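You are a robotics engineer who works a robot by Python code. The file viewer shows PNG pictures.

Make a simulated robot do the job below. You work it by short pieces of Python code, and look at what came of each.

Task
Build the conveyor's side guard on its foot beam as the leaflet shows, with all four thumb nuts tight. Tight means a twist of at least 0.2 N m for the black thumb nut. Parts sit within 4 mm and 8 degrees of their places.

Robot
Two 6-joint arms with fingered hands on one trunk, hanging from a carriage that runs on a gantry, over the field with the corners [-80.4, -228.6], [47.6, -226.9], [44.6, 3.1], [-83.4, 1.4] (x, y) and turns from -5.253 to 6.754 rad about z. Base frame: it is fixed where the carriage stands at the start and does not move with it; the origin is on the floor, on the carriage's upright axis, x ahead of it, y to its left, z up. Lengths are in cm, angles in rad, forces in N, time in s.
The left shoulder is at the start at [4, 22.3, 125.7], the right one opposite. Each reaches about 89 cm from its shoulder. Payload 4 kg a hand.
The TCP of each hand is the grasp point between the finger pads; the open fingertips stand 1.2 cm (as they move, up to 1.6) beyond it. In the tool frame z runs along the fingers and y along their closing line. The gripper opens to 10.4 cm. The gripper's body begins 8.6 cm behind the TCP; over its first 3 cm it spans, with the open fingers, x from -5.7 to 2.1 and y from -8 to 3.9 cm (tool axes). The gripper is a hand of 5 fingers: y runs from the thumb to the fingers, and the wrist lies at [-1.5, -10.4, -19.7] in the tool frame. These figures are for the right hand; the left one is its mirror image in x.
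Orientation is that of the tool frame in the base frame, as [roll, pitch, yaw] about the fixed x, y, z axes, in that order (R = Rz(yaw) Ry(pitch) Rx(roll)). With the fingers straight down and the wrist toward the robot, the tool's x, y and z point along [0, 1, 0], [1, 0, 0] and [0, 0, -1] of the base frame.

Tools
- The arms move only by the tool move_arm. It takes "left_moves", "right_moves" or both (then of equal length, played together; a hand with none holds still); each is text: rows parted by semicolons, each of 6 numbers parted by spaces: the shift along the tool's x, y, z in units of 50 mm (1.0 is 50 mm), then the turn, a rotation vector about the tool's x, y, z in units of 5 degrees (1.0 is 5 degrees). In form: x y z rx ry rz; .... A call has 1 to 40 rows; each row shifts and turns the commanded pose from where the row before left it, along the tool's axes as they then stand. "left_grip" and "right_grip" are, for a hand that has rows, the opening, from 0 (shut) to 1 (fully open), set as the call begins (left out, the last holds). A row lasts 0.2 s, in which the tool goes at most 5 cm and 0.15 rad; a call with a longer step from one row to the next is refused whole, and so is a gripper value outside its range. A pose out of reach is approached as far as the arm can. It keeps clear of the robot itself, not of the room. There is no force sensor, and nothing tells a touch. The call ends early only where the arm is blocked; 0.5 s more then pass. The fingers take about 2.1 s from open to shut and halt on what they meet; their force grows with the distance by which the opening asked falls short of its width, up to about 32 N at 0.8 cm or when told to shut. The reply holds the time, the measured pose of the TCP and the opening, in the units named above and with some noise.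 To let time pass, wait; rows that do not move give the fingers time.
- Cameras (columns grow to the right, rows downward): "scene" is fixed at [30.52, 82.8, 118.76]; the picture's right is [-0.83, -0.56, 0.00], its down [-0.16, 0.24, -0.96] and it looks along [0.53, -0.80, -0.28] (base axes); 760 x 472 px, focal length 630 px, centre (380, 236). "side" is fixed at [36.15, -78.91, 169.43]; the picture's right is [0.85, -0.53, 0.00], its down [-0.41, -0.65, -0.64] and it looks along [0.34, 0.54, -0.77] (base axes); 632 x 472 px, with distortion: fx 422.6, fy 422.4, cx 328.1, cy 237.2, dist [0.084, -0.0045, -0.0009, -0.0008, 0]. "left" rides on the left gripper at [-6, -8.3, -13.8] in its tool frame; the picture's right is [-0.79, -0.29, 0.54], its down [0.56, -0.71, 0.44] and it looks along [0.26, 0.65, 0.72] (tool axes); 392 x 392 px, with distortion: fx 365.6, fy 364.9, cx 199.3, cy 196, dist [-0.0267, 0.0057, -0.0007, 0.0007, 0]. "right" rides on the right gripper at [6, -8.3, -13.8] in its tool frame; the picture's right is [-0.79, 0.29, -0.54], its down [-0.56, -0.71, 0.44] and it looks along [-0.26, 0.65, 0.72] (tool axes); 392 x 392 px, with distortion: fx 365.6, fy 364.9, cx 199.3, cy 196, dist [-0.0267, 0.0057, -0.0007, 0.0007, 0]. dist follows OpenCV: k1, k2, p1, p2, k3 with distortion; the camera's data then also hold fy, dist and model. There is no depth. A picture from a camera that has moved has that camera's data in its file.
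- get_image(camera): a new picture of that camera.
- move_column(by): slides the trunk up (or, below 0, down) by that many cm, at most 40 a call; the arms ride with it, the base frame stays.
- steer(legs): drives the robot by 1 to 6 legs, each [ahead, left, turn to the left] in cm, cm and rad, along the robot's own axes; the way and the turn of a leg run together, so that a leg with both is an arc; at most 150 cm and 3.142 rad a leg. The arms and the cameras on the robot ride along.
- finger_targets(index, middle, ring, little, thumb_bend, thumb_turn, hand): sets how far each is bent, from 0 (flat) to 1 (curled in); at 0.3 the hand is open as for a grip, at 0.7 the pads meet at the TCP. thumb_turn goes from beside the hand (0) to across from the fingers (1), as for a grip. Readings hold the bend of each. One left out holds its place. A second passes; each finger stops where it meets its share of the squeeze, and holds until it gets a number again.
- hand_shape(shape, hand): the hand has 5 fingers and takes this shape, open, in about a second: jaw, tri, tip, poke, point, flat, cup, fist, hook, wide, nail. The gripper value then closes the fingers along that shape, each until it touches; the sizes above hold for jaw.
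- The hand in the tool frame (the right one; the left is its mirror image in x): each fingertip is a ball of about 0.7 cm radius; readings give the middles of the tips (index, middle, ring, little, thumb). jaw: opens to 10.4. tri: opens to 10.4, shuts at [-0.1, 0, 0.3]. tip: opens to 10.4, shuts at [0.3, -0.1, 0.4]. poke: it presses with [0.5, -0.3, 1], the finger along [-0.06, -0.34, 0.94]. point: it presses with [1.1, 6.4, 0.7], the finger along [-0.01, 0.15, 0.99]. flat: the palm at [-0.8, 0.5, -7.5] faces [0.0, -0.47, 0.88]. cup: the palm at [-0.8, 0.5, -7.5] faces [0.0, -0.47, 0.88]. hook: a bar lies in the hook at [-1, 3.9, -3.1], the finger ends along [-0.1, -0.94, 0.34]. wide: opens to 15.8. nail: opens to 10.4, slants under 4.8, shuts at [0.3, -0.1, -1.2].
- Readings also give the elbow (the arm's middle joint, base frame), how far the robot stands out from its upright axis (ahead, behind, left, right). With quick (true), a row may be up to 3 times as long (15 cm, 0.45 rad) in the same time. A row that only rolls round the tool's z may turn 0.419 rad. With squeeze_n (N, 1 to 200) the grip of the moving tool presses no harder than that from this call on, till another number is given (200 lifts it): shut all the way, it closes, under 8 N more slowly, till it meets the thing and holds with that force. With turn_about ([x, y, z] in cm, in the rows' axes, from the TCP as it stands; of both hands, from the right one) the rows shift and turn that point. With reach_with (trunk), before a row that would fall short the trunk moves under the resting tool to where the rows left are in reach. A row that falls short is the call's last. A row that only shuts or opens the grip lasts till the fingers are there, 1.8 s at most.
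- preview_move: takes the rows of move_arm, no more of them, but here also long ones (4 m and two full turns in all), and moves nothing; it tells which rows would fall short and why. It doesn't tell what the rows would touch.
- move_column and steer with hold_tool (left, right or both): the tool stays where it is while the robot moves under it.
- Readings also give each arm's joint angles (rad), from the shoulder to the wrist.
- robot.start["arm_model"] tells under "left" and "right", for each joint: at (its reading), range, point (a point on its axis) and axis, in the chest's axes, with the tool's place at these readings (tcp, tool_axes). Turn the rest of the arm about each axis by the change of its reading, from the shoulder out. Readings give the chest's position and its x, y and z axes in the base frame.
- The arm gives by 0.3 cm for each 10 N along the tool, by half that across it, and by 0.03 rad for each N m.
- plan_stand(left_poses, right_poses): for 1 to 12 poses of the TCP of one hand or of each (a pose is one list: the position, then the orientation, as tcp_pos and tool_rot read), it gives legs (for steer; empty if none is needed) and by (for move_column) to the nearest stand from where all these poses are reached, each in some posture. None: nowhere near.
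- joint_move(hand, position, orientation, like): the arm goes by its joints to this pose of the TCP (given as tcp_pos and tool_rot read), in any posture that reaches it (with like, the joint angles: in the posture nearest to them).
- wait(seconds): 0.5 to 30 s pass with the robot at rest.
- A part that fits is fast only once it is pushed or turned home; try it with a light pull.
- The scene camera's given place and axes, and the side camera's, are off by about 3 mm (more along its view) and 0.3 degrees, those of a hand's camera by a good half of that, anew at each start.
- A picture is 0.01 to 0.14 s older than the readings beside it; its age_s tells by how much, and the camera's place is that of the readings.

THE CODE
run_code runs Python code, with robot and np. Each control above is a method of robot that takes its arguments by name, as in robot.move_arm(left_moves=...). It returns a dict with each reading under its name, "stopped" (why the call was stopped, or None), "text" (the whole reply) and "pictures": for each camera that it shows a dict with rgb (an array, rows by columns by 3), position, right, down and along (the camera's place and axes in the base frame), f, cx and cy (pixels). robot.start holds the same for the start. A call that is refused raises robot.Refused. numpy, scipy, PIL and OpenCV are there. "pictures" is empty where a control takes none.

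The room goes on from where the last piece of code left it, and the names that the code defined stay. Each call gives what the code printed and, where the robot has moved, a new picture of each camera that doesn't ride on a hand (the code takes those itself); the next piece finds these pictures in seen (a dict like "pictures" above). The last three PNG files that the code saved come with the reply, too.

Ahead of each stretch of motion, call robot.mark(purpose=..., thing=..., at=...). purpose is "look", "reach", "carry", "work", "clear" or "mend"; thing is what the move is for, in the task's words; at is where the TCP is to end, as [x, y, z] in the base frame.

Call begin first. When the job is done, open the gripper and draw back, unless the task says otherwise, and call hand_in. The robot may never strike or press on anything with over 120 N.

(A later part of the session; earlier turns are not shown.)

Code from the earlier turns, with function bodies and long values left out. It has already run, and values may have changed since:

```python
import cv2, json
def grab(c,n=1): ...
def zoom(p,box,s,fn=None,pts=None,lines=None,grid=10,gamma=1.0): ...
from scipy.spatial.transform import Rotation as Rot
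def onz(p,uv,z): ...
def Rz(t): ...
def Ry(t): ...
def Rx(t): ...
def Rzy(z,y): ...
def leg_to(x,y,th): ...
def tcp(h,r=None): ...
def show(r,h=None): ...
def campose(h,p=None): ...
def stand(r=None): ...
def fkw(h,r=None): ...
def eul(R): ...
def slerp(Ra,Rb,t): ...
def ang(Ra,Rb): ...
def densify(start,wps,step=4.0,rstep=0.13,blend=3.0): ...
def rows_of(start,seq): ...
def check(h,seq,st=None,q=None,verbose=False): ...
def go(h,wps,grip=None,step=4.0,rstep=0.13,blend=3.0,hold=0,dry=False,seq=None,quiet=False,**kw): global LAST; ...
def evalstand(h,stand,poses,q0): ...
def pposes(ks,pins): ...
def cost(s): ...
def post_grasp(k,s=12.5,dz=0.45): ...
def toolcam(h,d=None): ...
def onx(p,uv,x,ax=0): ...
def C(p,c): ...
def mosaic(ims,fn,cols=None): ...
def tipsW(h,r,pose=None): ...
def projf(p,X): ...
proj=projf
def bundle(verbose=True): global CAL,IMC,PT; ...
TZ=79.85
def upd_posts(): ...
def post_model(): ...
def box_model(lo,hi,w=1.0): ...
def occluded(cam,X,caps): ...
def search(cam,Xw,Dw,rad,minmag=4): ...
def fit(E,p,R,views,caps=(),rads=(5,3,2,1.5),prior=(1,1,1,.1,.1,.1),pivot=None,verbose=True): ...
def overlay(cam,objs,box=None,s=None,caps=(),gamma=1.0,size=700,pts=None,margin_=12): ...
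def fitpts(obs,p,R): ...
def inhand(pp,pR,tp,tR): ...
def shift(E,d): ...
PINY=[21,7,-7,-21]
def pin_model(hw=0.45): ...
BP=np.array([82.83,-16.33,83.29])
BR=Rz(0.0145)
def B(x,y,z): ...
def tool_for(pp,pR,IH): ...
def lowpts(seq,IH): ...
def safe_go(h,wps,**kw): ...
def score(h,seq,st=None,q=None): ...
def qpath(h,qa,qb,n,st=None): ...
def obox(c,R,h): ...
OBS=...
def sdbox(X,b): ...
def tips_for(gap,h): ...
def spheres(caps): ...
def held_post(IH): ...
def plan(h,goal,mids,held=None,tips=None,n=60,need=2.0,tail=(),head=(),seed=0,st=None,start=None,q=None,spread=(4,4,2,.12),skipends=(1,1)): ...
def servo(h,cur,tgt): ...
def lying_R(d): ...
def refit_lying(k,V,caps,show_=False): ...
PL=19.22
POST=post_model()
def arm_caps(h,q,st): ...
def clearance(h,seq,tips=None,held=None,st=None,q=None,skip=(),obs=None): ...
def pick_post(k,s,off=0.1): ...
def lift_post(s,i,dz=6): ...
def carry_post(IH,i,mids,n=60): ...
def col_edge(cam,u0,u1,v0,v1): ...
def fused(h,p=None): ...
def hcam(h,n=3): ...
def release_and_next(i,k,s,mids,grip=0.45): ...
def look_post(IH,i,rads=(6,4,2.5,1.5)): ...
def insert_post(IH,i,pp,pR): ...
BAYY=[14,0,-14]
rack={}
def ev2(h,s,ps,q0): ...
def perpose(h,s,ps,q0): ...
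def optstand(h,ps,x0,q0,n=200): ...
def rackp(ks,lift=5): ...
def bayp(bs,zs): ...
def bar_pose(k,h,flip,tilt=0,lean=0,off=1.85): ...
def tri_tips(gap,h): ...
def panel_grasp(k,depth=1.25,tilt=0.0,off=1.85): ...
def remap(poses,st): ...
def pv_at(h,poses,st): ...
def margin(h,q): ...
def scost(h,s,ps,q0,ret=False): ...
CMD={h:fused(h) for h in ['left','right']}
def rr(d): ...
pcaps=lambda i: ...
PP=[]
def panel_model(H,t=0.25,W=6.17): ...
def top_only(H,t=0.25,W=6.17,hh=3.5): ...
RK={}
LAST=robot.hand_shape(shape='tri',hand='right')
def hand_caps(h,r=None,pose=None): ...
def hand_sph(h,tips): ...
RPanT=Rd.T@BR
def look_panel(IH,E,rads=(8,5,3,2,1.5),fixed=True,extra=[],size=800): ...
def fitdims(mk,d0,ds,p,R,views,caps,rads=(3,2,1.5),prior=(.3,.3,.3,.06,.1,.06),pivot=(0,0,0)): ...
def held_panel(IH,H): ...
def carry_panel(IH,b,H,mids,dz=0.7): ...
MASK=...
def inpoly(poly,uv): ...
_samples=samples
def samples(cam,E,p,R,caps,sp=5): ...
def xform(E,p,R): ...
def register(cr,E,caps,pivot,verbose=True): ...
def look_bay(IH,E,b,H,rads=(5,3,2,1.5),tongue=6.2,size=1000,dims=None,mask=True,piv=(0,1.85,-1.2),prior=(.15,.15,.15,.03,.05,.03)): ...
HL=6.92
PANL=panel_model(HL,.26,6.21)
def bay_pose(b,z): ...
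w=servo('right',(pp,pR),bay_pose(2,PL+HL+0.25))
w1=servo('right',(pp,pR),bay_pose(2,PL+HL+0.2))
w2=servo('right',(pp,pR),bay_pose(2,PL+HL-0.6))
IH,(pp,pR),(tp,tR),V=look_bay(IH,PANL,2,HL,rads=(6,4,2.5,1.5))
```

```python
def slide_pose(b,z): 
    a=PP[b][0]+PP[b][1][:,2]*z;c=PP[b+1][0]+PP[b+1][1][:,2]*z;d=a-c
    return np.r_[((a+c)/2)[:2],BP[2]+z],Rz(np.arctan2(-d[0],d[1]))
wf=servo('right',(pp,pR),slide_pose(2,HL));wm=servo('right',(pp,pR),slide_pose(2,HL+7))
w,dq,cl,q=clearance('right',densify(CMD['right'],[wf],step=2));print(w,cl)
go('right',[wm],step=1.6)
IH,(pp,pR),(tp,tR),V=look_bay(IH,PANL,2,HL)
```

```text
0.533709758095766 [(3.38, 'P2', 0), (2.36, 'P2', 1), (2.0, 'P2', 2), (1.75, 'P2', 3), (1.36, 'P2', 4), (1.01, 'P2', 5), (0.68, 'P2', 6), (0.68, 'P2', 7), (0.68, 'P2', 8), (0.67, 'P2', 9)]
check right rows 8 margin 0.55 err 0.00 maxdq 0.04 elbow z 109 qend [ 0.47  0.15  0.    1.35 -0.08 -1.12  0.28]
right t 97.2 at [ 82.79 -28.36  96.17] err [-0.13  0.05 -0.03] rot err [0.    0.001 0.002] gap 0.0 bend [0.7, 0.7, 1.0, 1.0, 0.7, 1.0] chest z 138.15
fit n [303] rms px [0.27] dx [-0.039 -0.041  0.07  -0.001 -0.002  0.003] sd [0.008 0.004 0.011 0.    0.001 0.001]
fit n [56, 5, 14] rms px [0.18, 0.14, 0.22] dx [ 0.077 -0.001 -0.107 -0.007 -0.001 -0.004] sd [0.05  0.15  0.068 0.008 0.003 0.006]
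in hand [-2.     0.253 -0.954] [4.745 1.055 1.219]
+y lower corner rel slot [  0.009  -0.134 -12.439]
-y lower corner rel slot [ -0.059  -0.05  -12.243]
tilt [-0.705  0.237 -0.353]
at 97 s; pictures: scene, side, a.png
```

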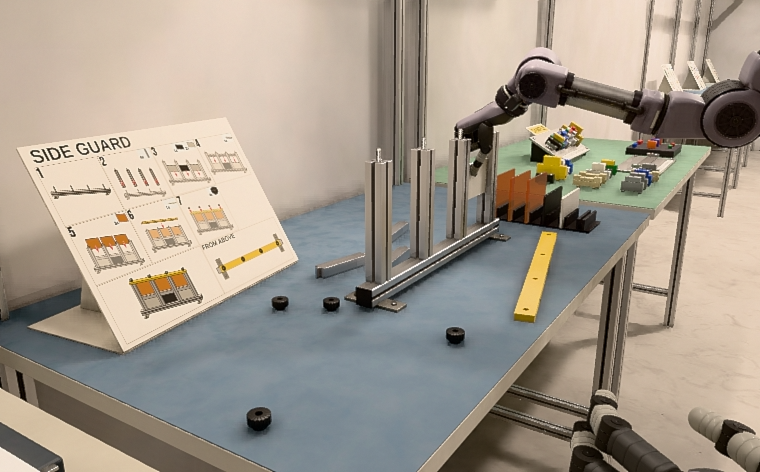

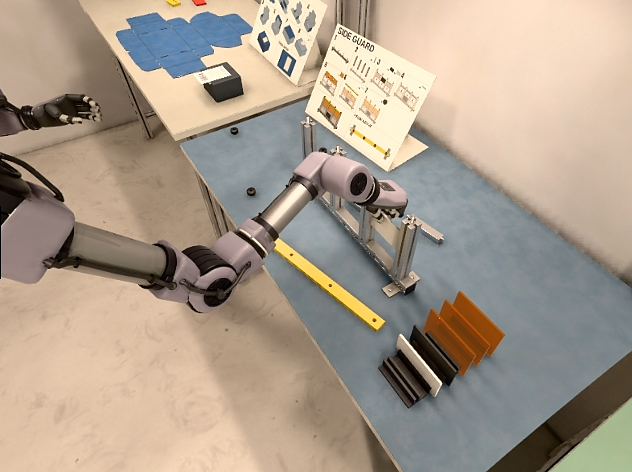

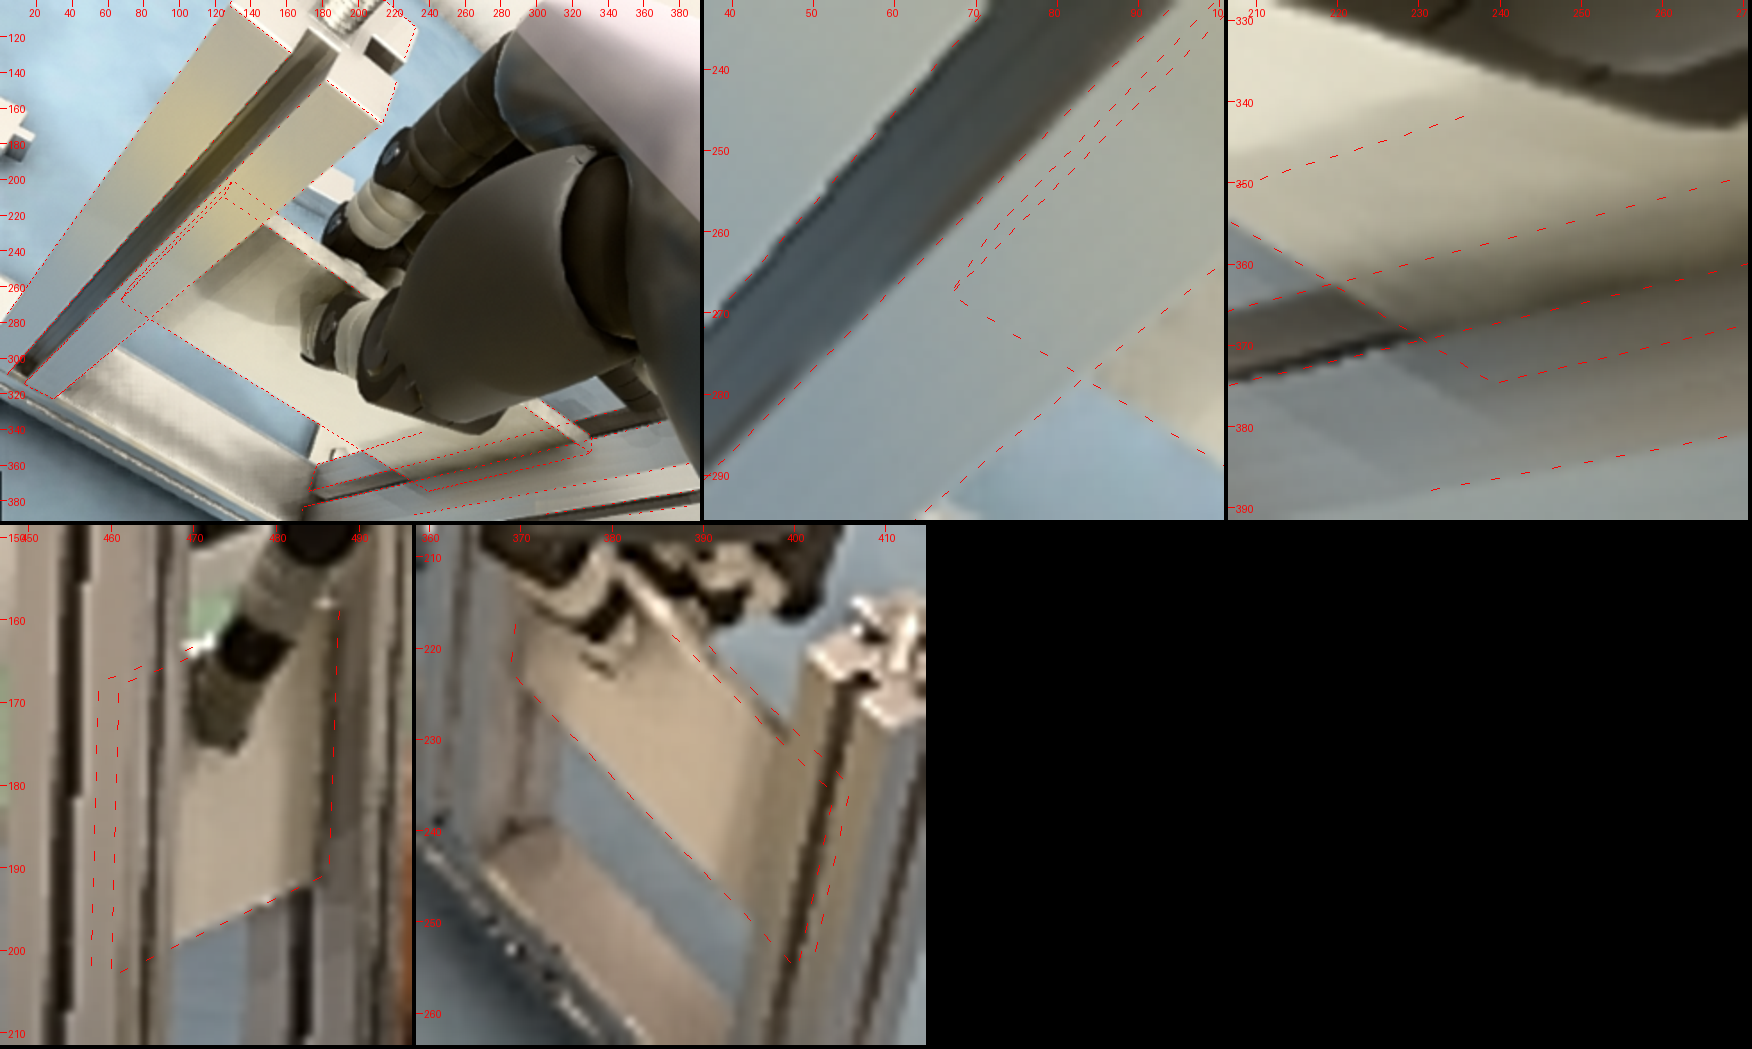

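```python
go('right',[(wf[0]+[0,0,1.2],wf[1],1.6),(wf[0]+[0,0,0.05],wf[1],0.6)],hold=0)
IH,(pp,pR),(tp,tR),V=look_bay(IH,PANL,2,HL)
```

```text
check right rows 6 margin 0.53 err 0.00 maxdq 0.05 elbow z 109 qend [ 0.45  0.13  0.    1.15 -0.12 -0.9   0.31]
right t 98.8 at [ 83.   -28.33  89.3 ] err [0.07 0.09 0.05] rot err [-0.     0.001  0.005] gap 0.0 bend [0.7, 0.7, 1.0, 1.0, 0.7, 1.0] chest z 138.15
fit n [262] rms px [0.16] dx [ 0.018  0.051 -0.056 -0.002  0.001  0.003] sd [0.015 0.004 0.055 0.    0.001 0.001]
fit n [55, 4, 11] rms px [0.22, 0.41, 0.37] dx [ 0.035  0.    -0.046  0.007  0.008  0.002] sd [0.064 0.15  0.085 0.008 0.004 0.006]
in hand [-2.008  0.295 -0.89 ] [5.181 1.497 1.113]
+y lower corner rel slot [  0.168  -0.107 -19.104]
-y lower corner rel slot [  0.132  -0.025 -19.007]
tilt [-0.251  0.508 -0.208]
at 99 s; pictures: scene, side, a.png
```

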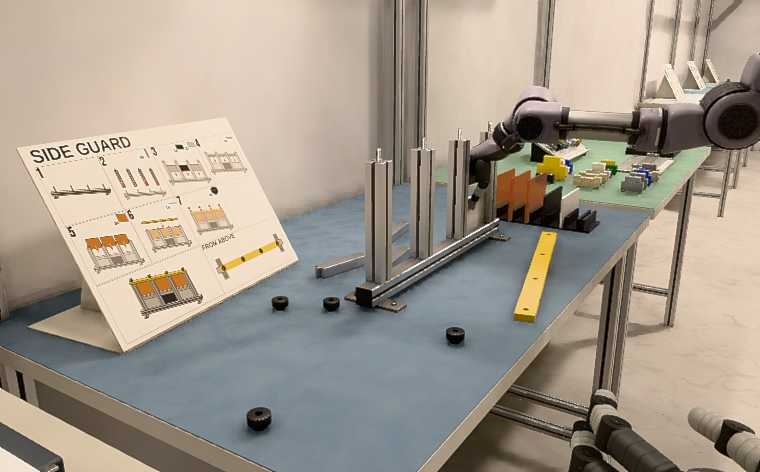

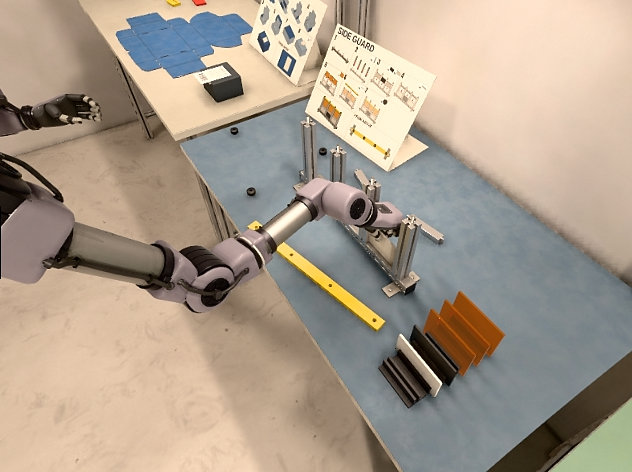

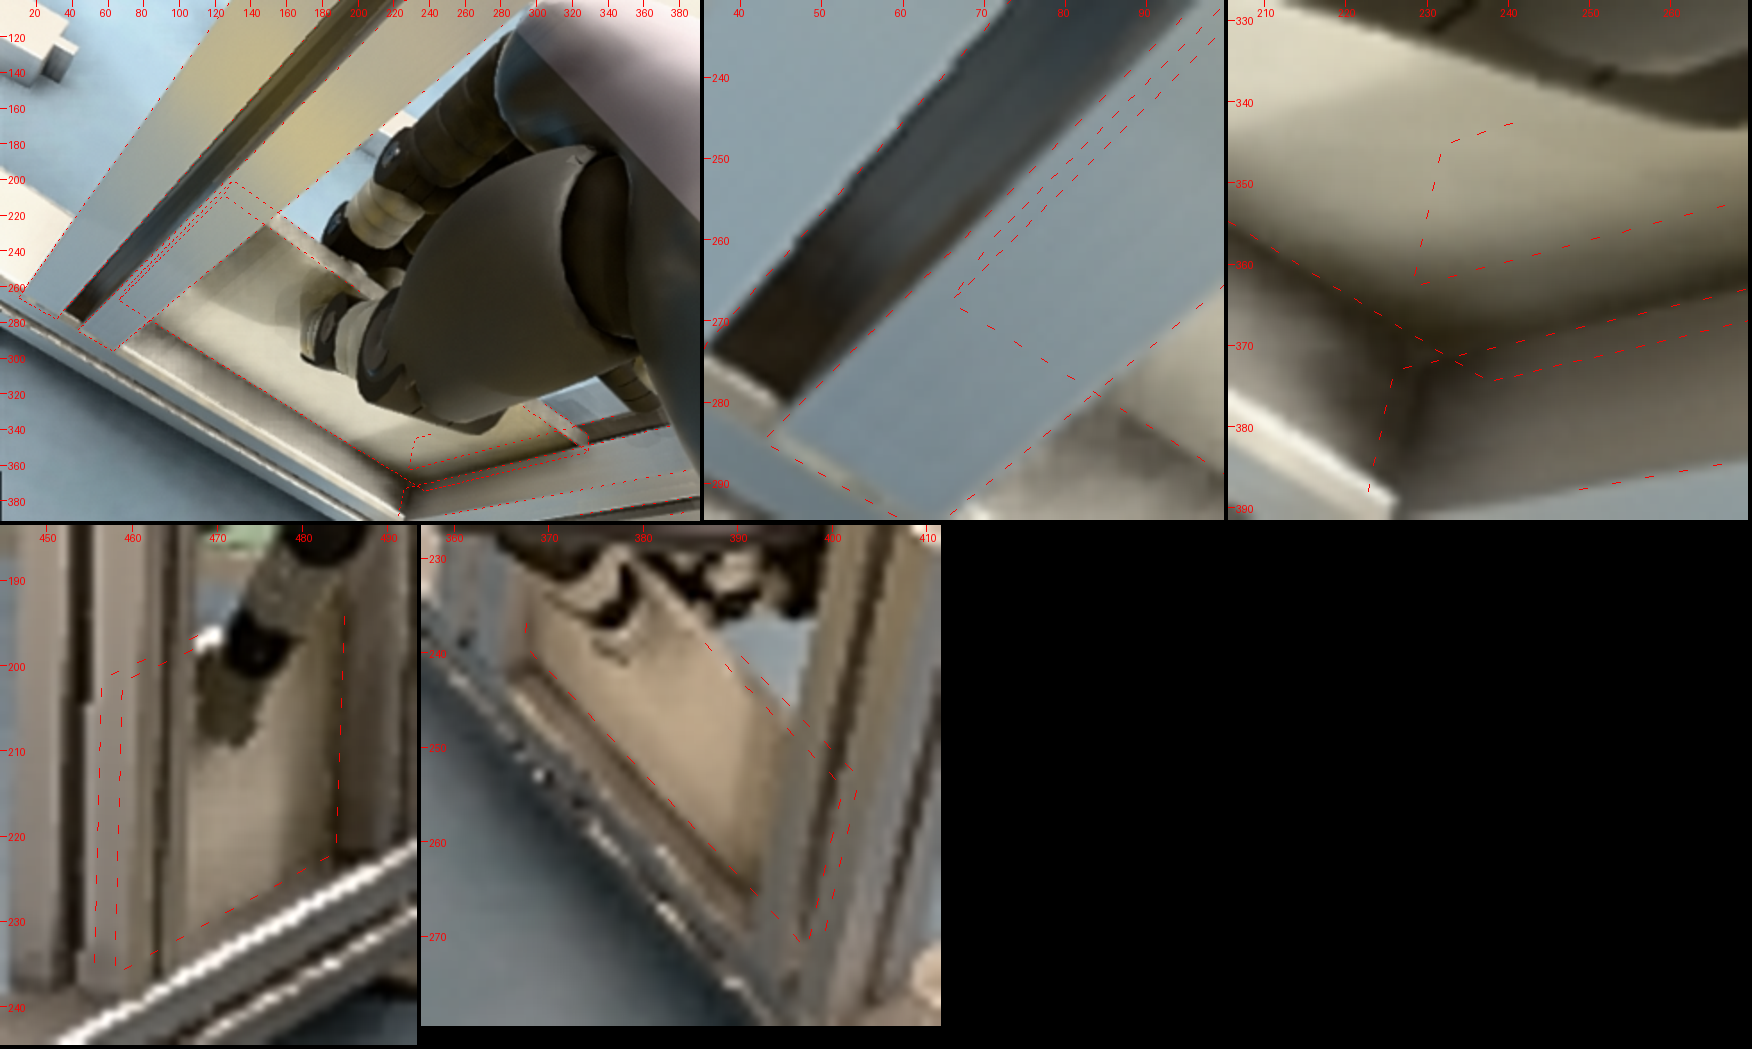

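```python
OBS.pop('rack');OBS.pop('rackO')
for k in ['W2','K','O1','O2','O3']:
    c=rack[k][0];hh=(c[2]-TZ)/2;OBS[k]=obox(np.r_[c[:2],TZ+hh],Rz(.0125),(.27,6.2,hh))
OBS['low2']=obox(B(0,BAYY[2],3.5),BR,(.27,6.2,3.5))
def leave_bay(b,thing,up=3.0,grip=0.155,hold=3):
    pc,Rc=CMD['right']
    robot.mark(purpose='clear',thing=thing,at=(pc+[-7.5,0,up+.7]).tolist())
    go('right',[(pc+[0,0,-0.03],Rc)],grip=grip,hold=hold-1)
    return [(pc+[0,0,up],Rc,1.6),(pc+[-7.5,0,up+0.7],Rc,3)]
def to_panel(k,head,tilt,thing,mid=None):
    pW,RW=panel_grasp(k,tilt=tilt)
    seq=densify(CMD['right'],head+(mid or [])+[(pW+[-0.6,1.5,7],RW),(pW+[0,0,5],RW,2.5),(pW+[0,0,3.2],RW,1.5)],blend=3)
    w,dq,cl,q=clearance('right',seq);print(w,dq,cl)
    if w<0.03 or dq>0.45: raise Exception('path')
    robot.mark(purpose='reach',thing=thing,at=pW.tolist())
    safe_go('right',None,seq=seq)
    cr,poseR=hcam('right',3);caps=hand_caps('right',pose=poseR);cr['mask']=MASK['right'];cr['own']=caps
    p,R=fit(top_only(7,.26,6.21),*RK[k],[cr],caps,rads=(3,2,1.5),prior=(.2,.2,.03,.005,.02,.02));print(k,p,eul(R),'tool',poseR[0],'cmd',CMD['right'][0])
    Sx=C(grab('scene',3),'scene')
    mosaic([overlay(cr,[(top_only(7,.26,6.21),p,R)],box=(0,0,392,392),size=800,caps=caps),zoom(Sx,(480,110,620,240),6.1,grid=20)],'a.png')
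    return p,poseR
head=leave_bay(2,'white panel')
pk,poseR=to_panel('K',head,-0.12,'black panel')
```

```text
check right rows 3 margin 0.53 err 0.00 maxdq 0.01 elbow z 109 qend [ 0.45  0.13  0.    1.14 -0.12 -0.9   0.31]
right t 100.6 at [ 82.84 -28.35  89.2 ] err [-0.09  0.07 -0.02] rot err [0.    0.003 0.005] gap 1.71 bend [0.63, 0.64, 0.95, 0.96, 0.63, 1.0] chest z 138.15
0.5186200806210934 0.12704232180716057 [(0.33, 'low2', 0), (0.62, 'low2', 1), (0.63, 'P2', 2), (1.36, 'P2', 3), (3.51, 'P2', 4), (2.68, 'P3', 5), (2.31, 'P3', 6), (2.54, 'P3', 7), (4.59, 'P3', 8), (3.46, 'O1', 9), (2.99, 'O1', 10), (2.38, 'O1', 11), (1.34, 'O1', 12), (0.39, 'O1', 13)]
check right rows 14 margin 0.53 err 0.00 maxdq 0.13 elbow z 106 qend [-0.03  0.78  0.    1.39  0.58 -0.67  0.3 ]
right t 103.9 at [ 75.31 -55.69  89.49] err [-0.1  -0.   -0.18] rot err [0.001 0.    0.003] gap 1.71 bend [0.63, 0.64, 0.95, 0.96, 0.63, 1.0] chest z 138.15
fit n [55] rms px [0.54] dx [ 0.017 -0.052 -0.041 -0.     0.007 -0.001] sd [0.024 0.011 0.042 0.004 0.01  0.003]
K [ 75.47  -57.586  87.359] [0.001 0.009 0.017] tool [ 75.33  -55.697  89.495] cmd [ 75.411 -55.685  89.667]
at 104 s; pictures: scene, side, a.png
```

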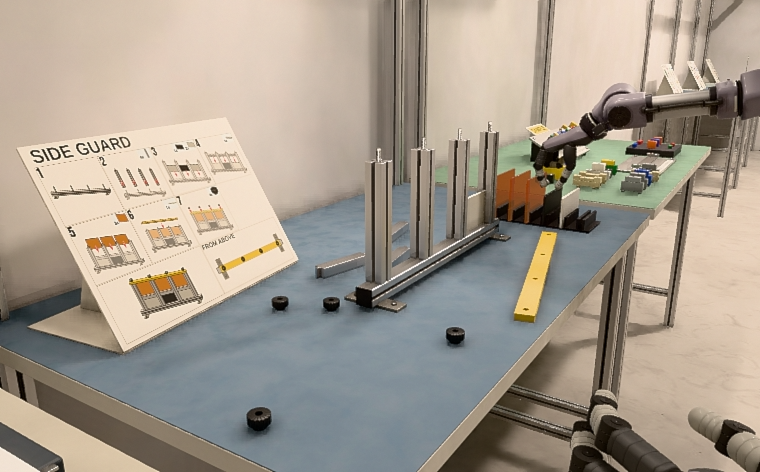

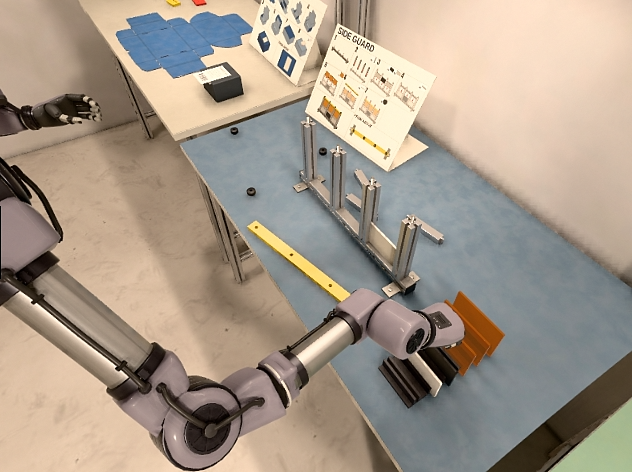

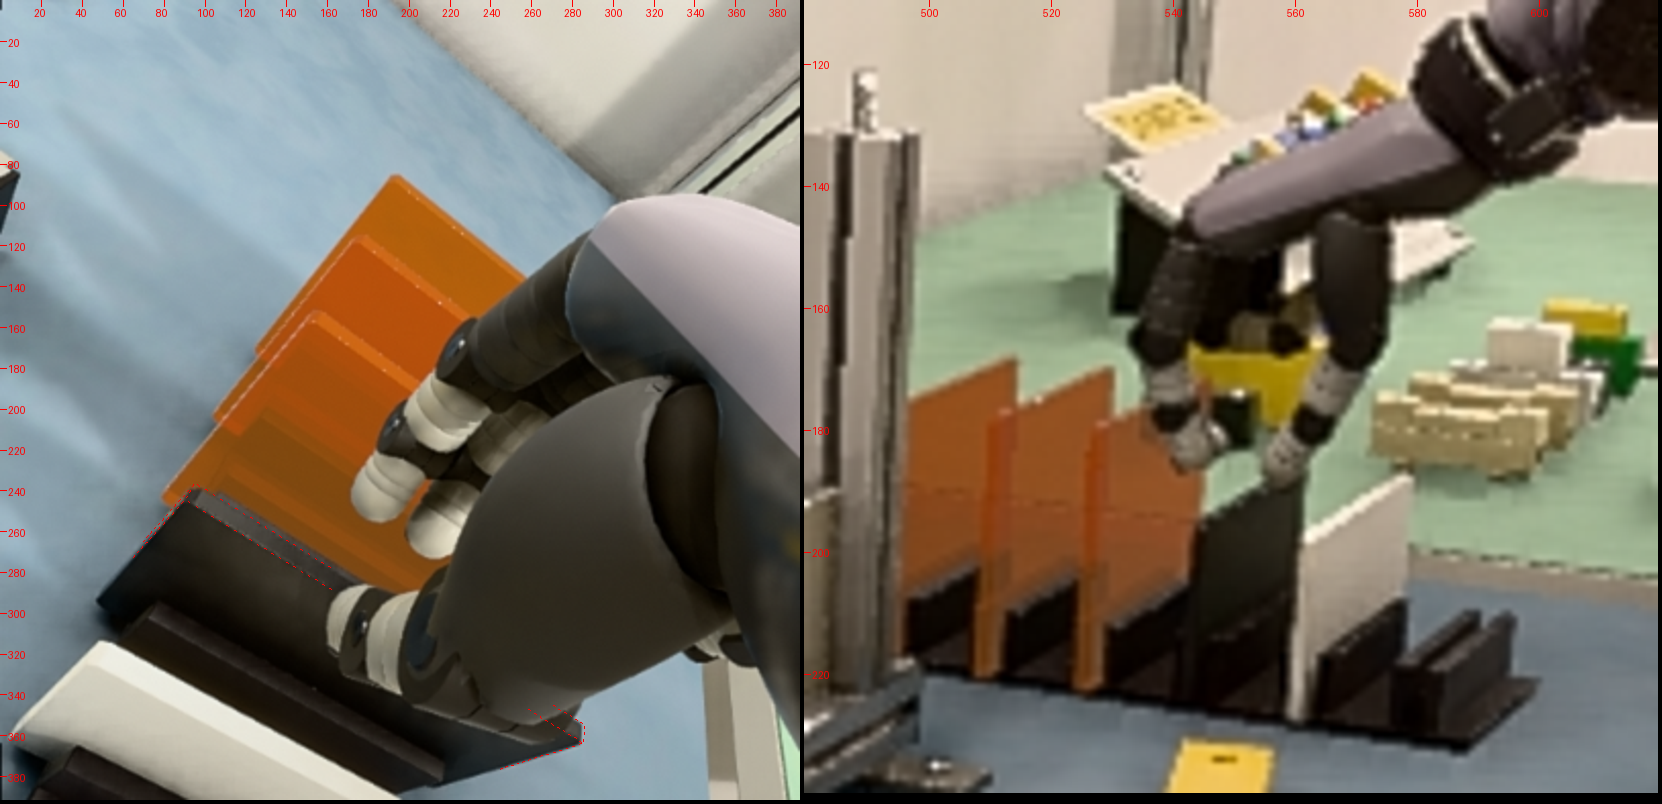

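```python
def pick_panel(k,pk,poseR,tilt,thing,b,H,E,back=0.1,IH0=None):
    rack[k]=(np.r_[pk[:2],rack[k][0][2]],0.0125,12.3);pW,RW=panel_grasp(k,tilt=tilt)
    go('right',[(pW-[back,0,0],RW)],step=1.1)
    go('right',[(pW,RW)],grip=0.0,hold=2)
    OBS.pop(k)
    robot.mark(purpose='carry',thing=thing,at=B(0,BAYY[b]+1.85,6.1 if H<8 else 18.1).tolist())
    go('right',[(pW+[0,0,3],RW,1.0),(pW+[-0.2,0,5],RW,2.0)])
    print(LAST['right_fingertips'])
    cr,(tp,tR)=hcam('right',3);caps=hand_caps('right',pose=(tp,tR));cr['mask']=MASK['right'];cr['own']=caps
    V=[cr,C(grab('scene',4),'scene'),C(grab('side',4),'side')]
    IH=IH0 or (np.array([-1.93,0.17,-1.0]),Rx(0.085)@RPanT)
    pp,pR=fit(E,tp+tR@IH[0],tR@IH[1],V,caps,rads=(8,5,3,2,1.5),prior=(.15,.15,.15,.03,.06,.03),pivot=(0,1.85,-1.2))
    IH2=inhand(pp,pR,tp,tR);print('in hand',IH2[0],np.degrees(Rot.from_matrix(IH2[1]@RPanT.T).as_rotvec()))
    mosaic([overlay(v,[(E,pp,pR)],caps=caps,size=900 if j==0 else 450,gamma=0.7) for j,v in enumerate(V)],'a.png')
    return IH2
IH=pick_panel('K',pk,poseR,-0.12,'black panel',1,HL,PANL)
```

```text
check right rows 3 margin 1.12 err 0.00 maxdq 0.04 elbow z 112 qend [ 0.01  0.72  0.    1.29  0.58 -0.61  0.21]
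right t 104.9 at [ 74.98 -55.67  86.36] err [-0.35  0.06 -0.1 ] rot err [-0.001 -0.007 -0.001] gap 1.65 bend [0.63, 0.66, 0.95, 0.96, 0.63, 1.0] chest z 137.97
check right rows 3 margin 1.12 err 0.00 maxdq 0.02 elbow z 112 qend [ 0.02  0.72  0.    1.29  0.58 -0.62  0.22]
right t 106.0 at [ 75.33 -55.58  86.32] err [-0.1   0.16 -0.15] rot err [-0.001  0.     0.003] gap 0.26 bend [0.71, 0.71, 0.96, 0.97, 0.68, 1.0] chest z 138.02
check right rows 5 margin 1.05 err 0.00 maxdq 0.05 elbow z 112 qend [-0.07  0.83  0.    1.46  0.58 -0.69  0.37]
right t 108.2 at [ 75.28 -55.71  91.44] err [ 0.05  0.03 -0.03] rot err [-0.     0.001  0.001] gap 0.01 bend [0.7, 0.71, 1.0, 1.0, 0.68, 1.0] chest z 138.03
[[0.57, 0.46, 0.35], [-0.99, 0.55, 0.38], [-2.7, -0.49, -6.51], [-4.24, -0.65, -7.06], [-0.06, -0.75, 0.12]]
fit n [142, 24, 20] rms px [0.43, 0.36, 0.33] dx [ 0.02   0.002  0.05  -0.004  0.064 -0.026] sd [0.017 0.009 0.021 0.002 0.001 0.002]
in hand [-1.924  0.227 -1.052] [ 8.565 -0.295  1.463]
at 108 s; pictures: scene, side, a.png
```

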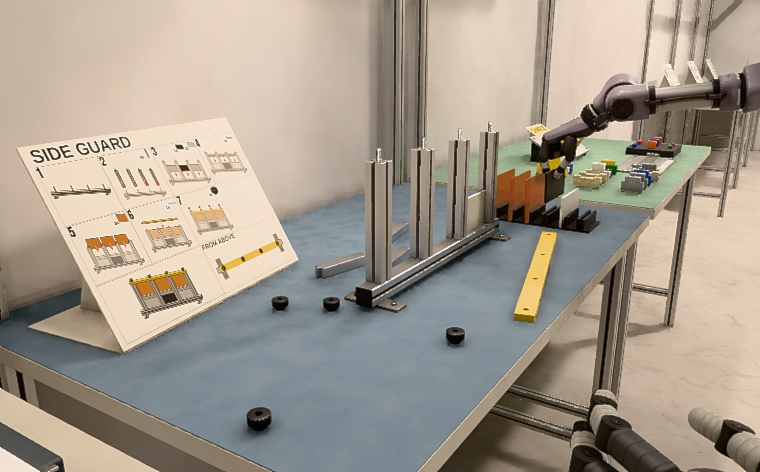

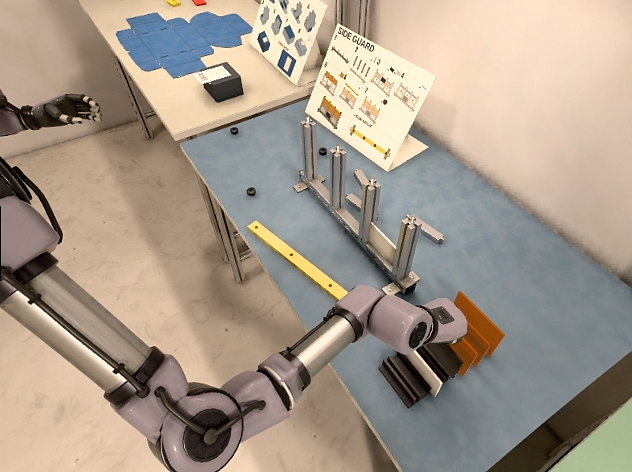

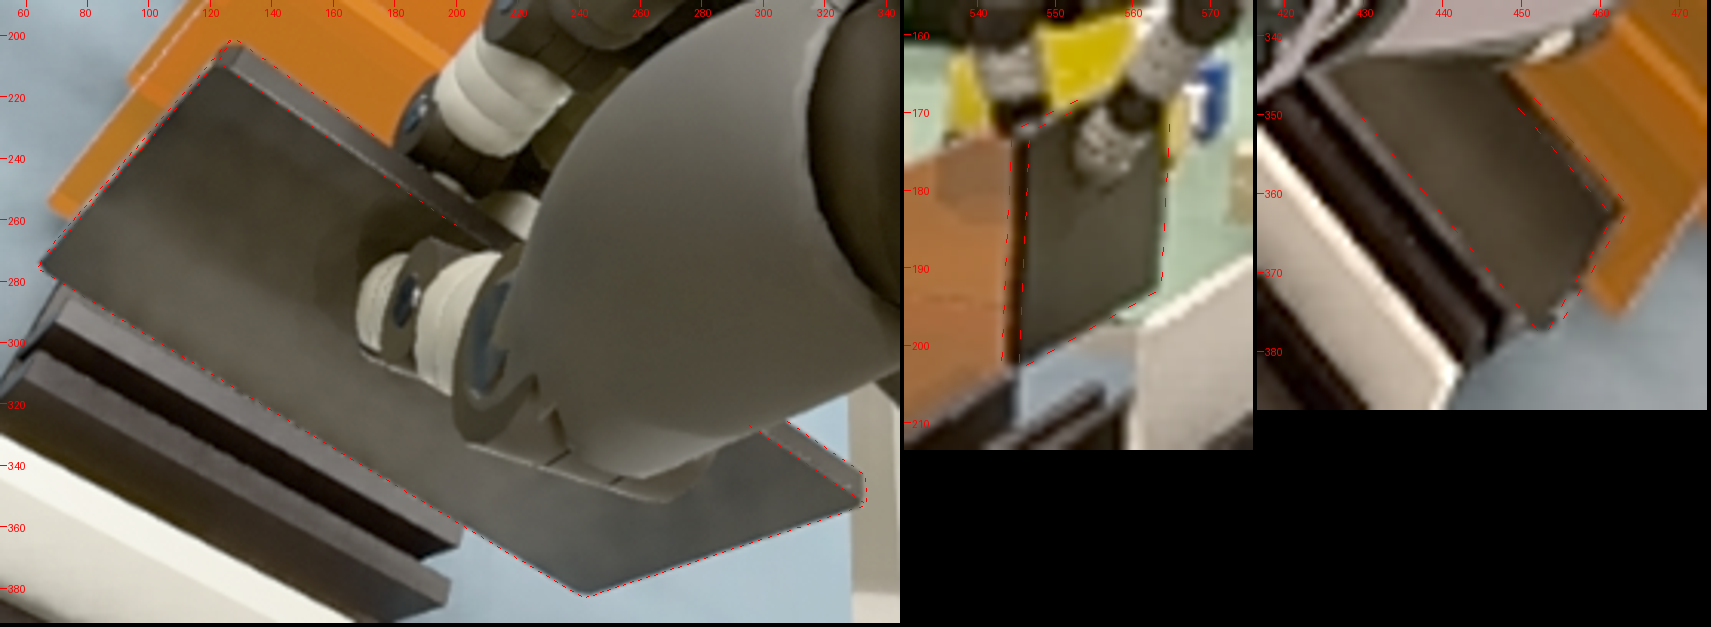

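```python
PANK=panel_model(6.9,.245,6.17)
def carry_panel(IH,b,H,mids,dz=0.5):
    th,Rh=tool_for(*bay_pose(b,PL+H+dz),IH);Ra=CMD['right'][1]
    wps=[(np.array(m[:3],float),slerp(Ra,Rh,m[3])) for m in mids]+[(th+[-4,-0.7,3.8],Rh),(th+[0,0,3.4],Rh,2.5),(th+[0,0,1],Rh,1.3),(th,Rh,0.7)]
    seq=densify(CMD['right'],wps,blend=4)
    w,dq,cl,q=clearance('right',seq,held=held_panel(IH,H));print(w,dq,cl[-8:],min(cl[1:-4]))
    if w<0.03 or dq>0.45 or min(cl[1:-4])[0]<0.8: raise Exception('path')
    return seq
seq=carry_panel(IH,1,HL,[[74.5,-51,98.5,.2],[75,-26,111,.8]])
safe_go('right',None,seq=seq)
IH,(pp,pR),(tp,tR),V=look_bay(IH,PANK,1,6.9)
```

```text
0.22410448291956309 0.14892952757609423 [(5.75, 'P2', 9), (4.91, 'S2', 10), (3.63, 'S2', 11), (2.26, 'S2', 12), (1.3, 'S2', 13), (0.54, 'S2', 14), (0.39, 'S2', 15), (0.39, 'S2', 16)] (2.26, 'S2', 12)
check right rows 17 margin 0.22 err 0.00 maxdq 0.15 elbow z 107 qend [ 0.66 -0.16  0.    1.43 -0.37 -1.32  0.28]
right t 112.0 at [ 82.75 -14.28 108.74] err [ 0.06  0.14 -0.13] rot err [ 0.007  0.003 -0.005] gap 0.01 bend [0.7, 0.71, 1.0, 1.0, 0.68, 1.0] chest z 138.03
fit n [79] rms px [0.3] dx [ 0.159 -0.065 -0.1    0.     0.004 -0.003] sd [0.017 0.008 0.043 0.002 0.004 0.002]
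fit n [142, 34, 22] rms px [0.48, 0.44, 0.27] dx [-0.073  0.061  0.049  0.006 -0.001 -0.01 ] sd [0.015 0.007 0.018 0.002 0.001 0.001]
in hand [-1.867  0.143 -1.102] [8.481 0.028 2.056]
+y lower corner rel slot [-0.129  0.233  0.656]
-y lower corner rel slot [-0.252  0.156  0.508]
tilt [ 0.634 -0.151 -0.669]
at 112 s; pictures: scene, side, a.png
```

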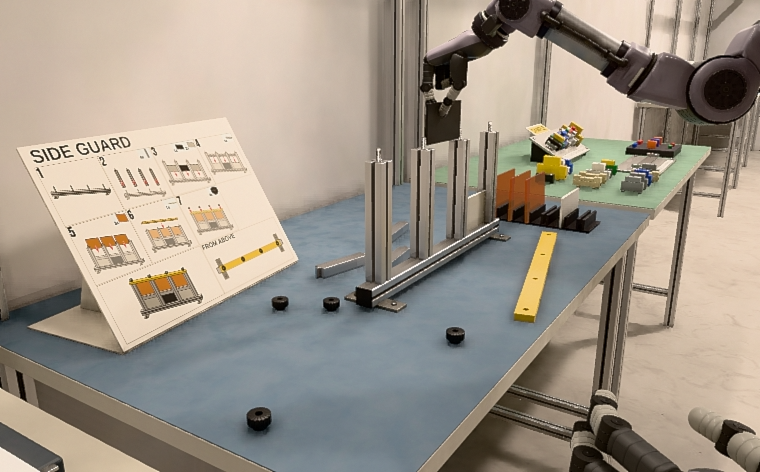

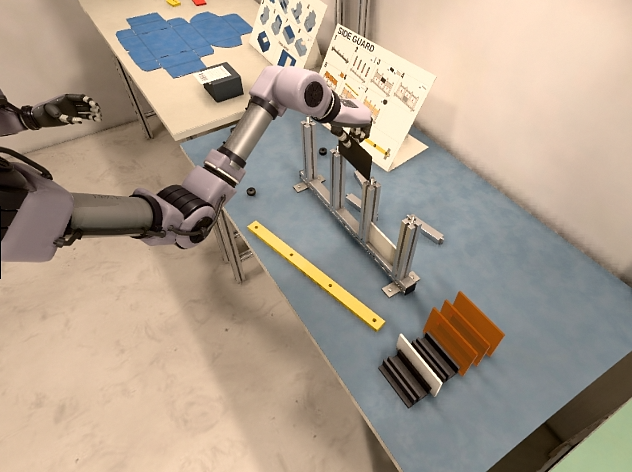

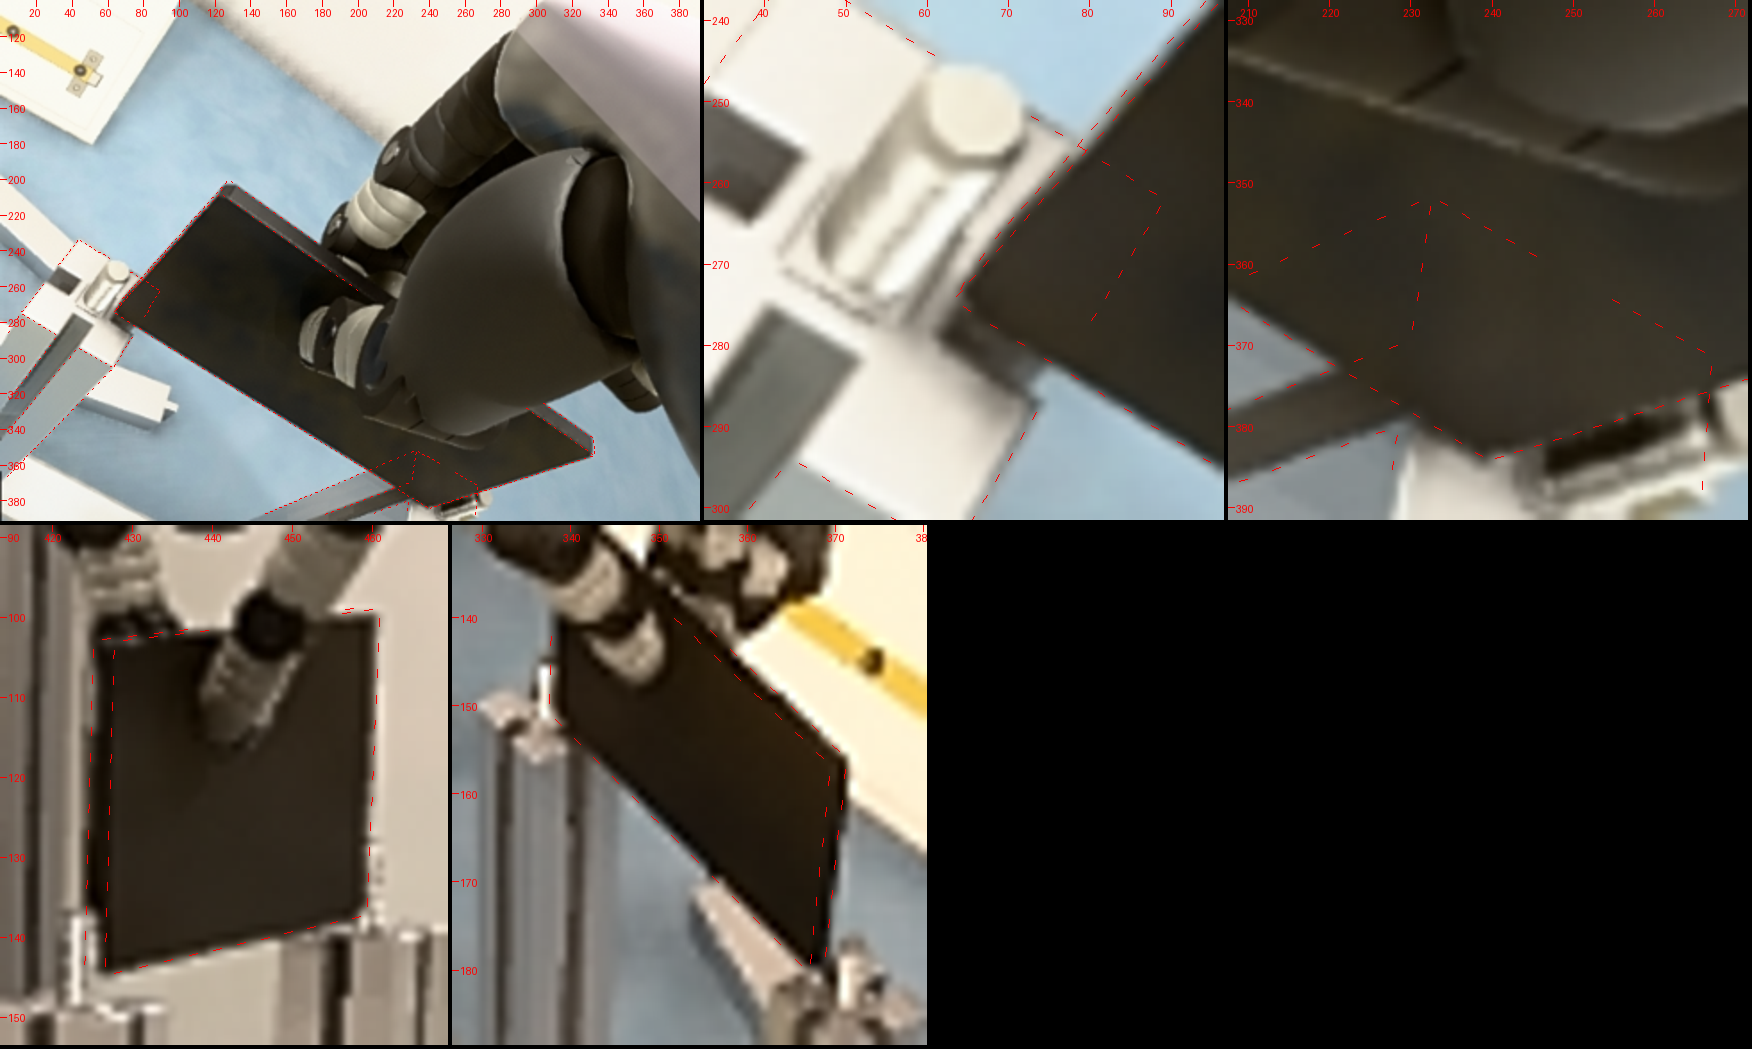

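```python
def look_bay(IH,E,b,H,rads=(5,3,2,1.5),tongue=6.2,dims=None,mask=True,piv=(0,1.85,-1.2),prior=(.15,.15,.15,.03,.05,.03),upd=True,oc=None):
    cr,(tp,tR)=hcam('right',3);caps=hand_caps('right',pose=(tp,tR))
    if mask is not False: cr['mask']=MASK['right'] if mask is True else mask;cr['own']=caps
    pp,pR=tp+tR@IH[0],tR@IH[1]
    ocap=[(pp+pR@np.array([0,-5.7,-z]),pp+pR@np.array([0,5.7,-z]),0.7) for z in np.arange(0.4,H,0.7)] if H>3 else [(pp+pR@np.array([x,-4.6,-1]),pp+pR@np.array([x,4.6,-1]),1.3) for x in(-.4,.4)]+[(pp+pR@np.array([0,-5.9,-z]),pp+pR@np.array([0,5.9,-z]),0.5) for z in(.3,1,1.7)]
    ocap+=OCC
    G=xform(POST,*PP[b])+xform(POST,*PP[b+1])
    cr,(a,A)=register(cr,G,caps+ocap,B(0,BAYY[b],PL));tp,tR=A.T@(tp-a),A.T@tR
    V=[cr,C(grab('scene',4),'scene'),C(grab('side',4),'side')]
    if upd:
        for i in(b,b+1):
            n_=fit(POST,*PP[i],V[:1],caps+ocap,rads=(2.5,1.5),prior=(.02,.02,.01,.004,.004,.02),verbose=False)
            print(' post',i,'top moved',(n_[0]+n_[1][:,2]*PL-PP[i][0]-PP[i][1][:,2]*PL).round(3),'yaw',np.degrees(eul(BR.T@n_[1])[2]).round(1));PP[i]=n_
        G=xform(POST,*PP[b])+xform(POST,*PP[b+1])
    pp,pR=tp+tR@IH[0],tR@IH[1]
    pcap=[(B(0,y,1.5),B(0,y,PL-1.8),1.9) for y in PINY]
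    if dims:
        (pp,pR),dm=fitdims(*dims,pp,pR,V,caps+pcap,prior=prior);E=dims[0](*dm)
    else: pp,pR=fit(E,pp,pR,V,caps+pcap,rads=rads,prior=prior,pivot=piv)
    IH2=inhand(pp,pR,tp,tR);print('in hand',IH2[0],np.degrees(Rot.from_matrix(IH2[1]@RPanT.T).as_rotvec()))
    global CORN;CORN=[]
    for s,nm,i in((1,'+y',b),(-1,'-y',b+1)):
        slot=PP[i][0]+PP[i][1]@np.array([0,-s*(7-tongue),PL]);CORN.append(BR.T@(pp+pR@np.array([0,s*tongue,-H])-slot))
        print(nm,'lower corner rel slot',CORN[-1])
    CORN=np.array(CORN)
    print('tilt',np.degrees(Rot.from_matrix(BR.T@pR).as_rotvec()))
    objs=[(E,pp,pR),(G,np.zeros(3),np.eye(3))]
    cs=[proj(cr,pp+pR@np.array([0,s*tongue,-H]))[0] for s in(1,-1)]
    bx=lambda c,r=32:(int(np.clip(c[0]-r,0,392-2*r)),int(np.clip(c[1]-r,0,392-2*r)),int(np.clip(c[0]-r,0,392-2*r))+2*r,int(np.clip(c[1]-r,0,392-2*r))+2*r)
    ims=[overlay(cr,objs,caps=caps,size=600,box=(0,100,392,392))]+[overlay(cr,objs,caps=caps,size=440,box=bx(c)) for c in cs]
    for v in V[1:]:
        try: ims.append(overlay(v,objs[:1],caps=caps,size=330,margin_=10))
        except Exception: pass
    mosaic(ims,'a.png',3)
    return IH2,(pp,pR),(tp,tR),V
def bay_pose(b,z):
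    a=PP[b][0]+PP[b][1]@[0,-.9,PL];c=PP[b+1][0]+PP[b+1][1]@[0,.9,PL];d=a-c
    return np.r_[((a+c)/2)[:2],BP[2]+z],Rz(np.arctan2(-d[0],d[1]))
OCC=[]
IH,(pp,pR),(tp,tR),V=look_bay(IH,PANK,1,6.9)
w=servo('right',(pp,pR),bay_pose(1,PL+6.9+0.25))
go('right',[w],step=0.4,hold=1)
IH,(pp,pR),(tp,tR),V=look_bay(IH,PANK,1,6.9)
```

```text
fit n [77] rms px [0.32] dx [ 0.16  -0.066 -0.097  0.     0.004 -0.003] sd [0.022 0.009 0.062 0.002 0.004 0.003]
 post 1 top moved [ 0.002 -0.002 -0.003] yaw -0.0
 post 2 top moved [ 0.01  -0.008 -0.001] yaw 1.7
fit n [141, 34, 22] rms px [0.48, 0.44, 0.28] dx [-0.002  0.001  0.003 -0.     0.     0.   ] sd [0.015 0.007 0.018 0.002 0.001 0.001]
in hand [-1.866  0.142 -1.105] [8.482 0.022 2.047]
+y lower corner rel slot [-0.135  0.236  0.659]
-y lower corner rel slot [-0.263  0.165  0.51 ]
tilt [ 0.629 -0.148 -0.658]
check right rows 3 margin 0.25 err 0.00 maxdq 0.01 elbow z 113 qend [ 0.66 -0.15  0.    1.42 -0.36 -1.31  0.27]
right t 112.8 at [ 82.79 -14.44 108.38] err [-0.09  0.11 -0.12] rot err [0.003 0.003 0.005] gap 0.01 bend [0.7, 0.71, 1.0, 1.0, 0.68, 1.0] chest z 138.03
fit n [71] rms px [0.26] dx [ 0.116 -0.086 -0.085 -0.002  0.004 -0.002] sd [0.018 0.008 0.044 0.002 0.004 0.002]
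 post 1 top moved [ 0.003  0.007 -0.003] yaw 0.1
 post 2 top moved [ 0.038 -0.046  0.   ] yaw 1.5
fit n [138, 33, 22] rms px [0.44, 0.4, 0.33] dx [ 0.009  0.001 -0.011 -0.001 -0.    -0.001] sd [0.016 0.007 0.019 0.002 0.001 0.002]
in hand [-1.864  0.148 -1.095] [ 8.478 -0.052  2.088]
+y lower corner rel slot [-0.032  0.079  0.24 ]
-y lower corner rel slot [0.027 0.06  0.236]
tilt [-0.063 -0.036  0.374]
at 113 s; pictures: scene, side, a.png
```

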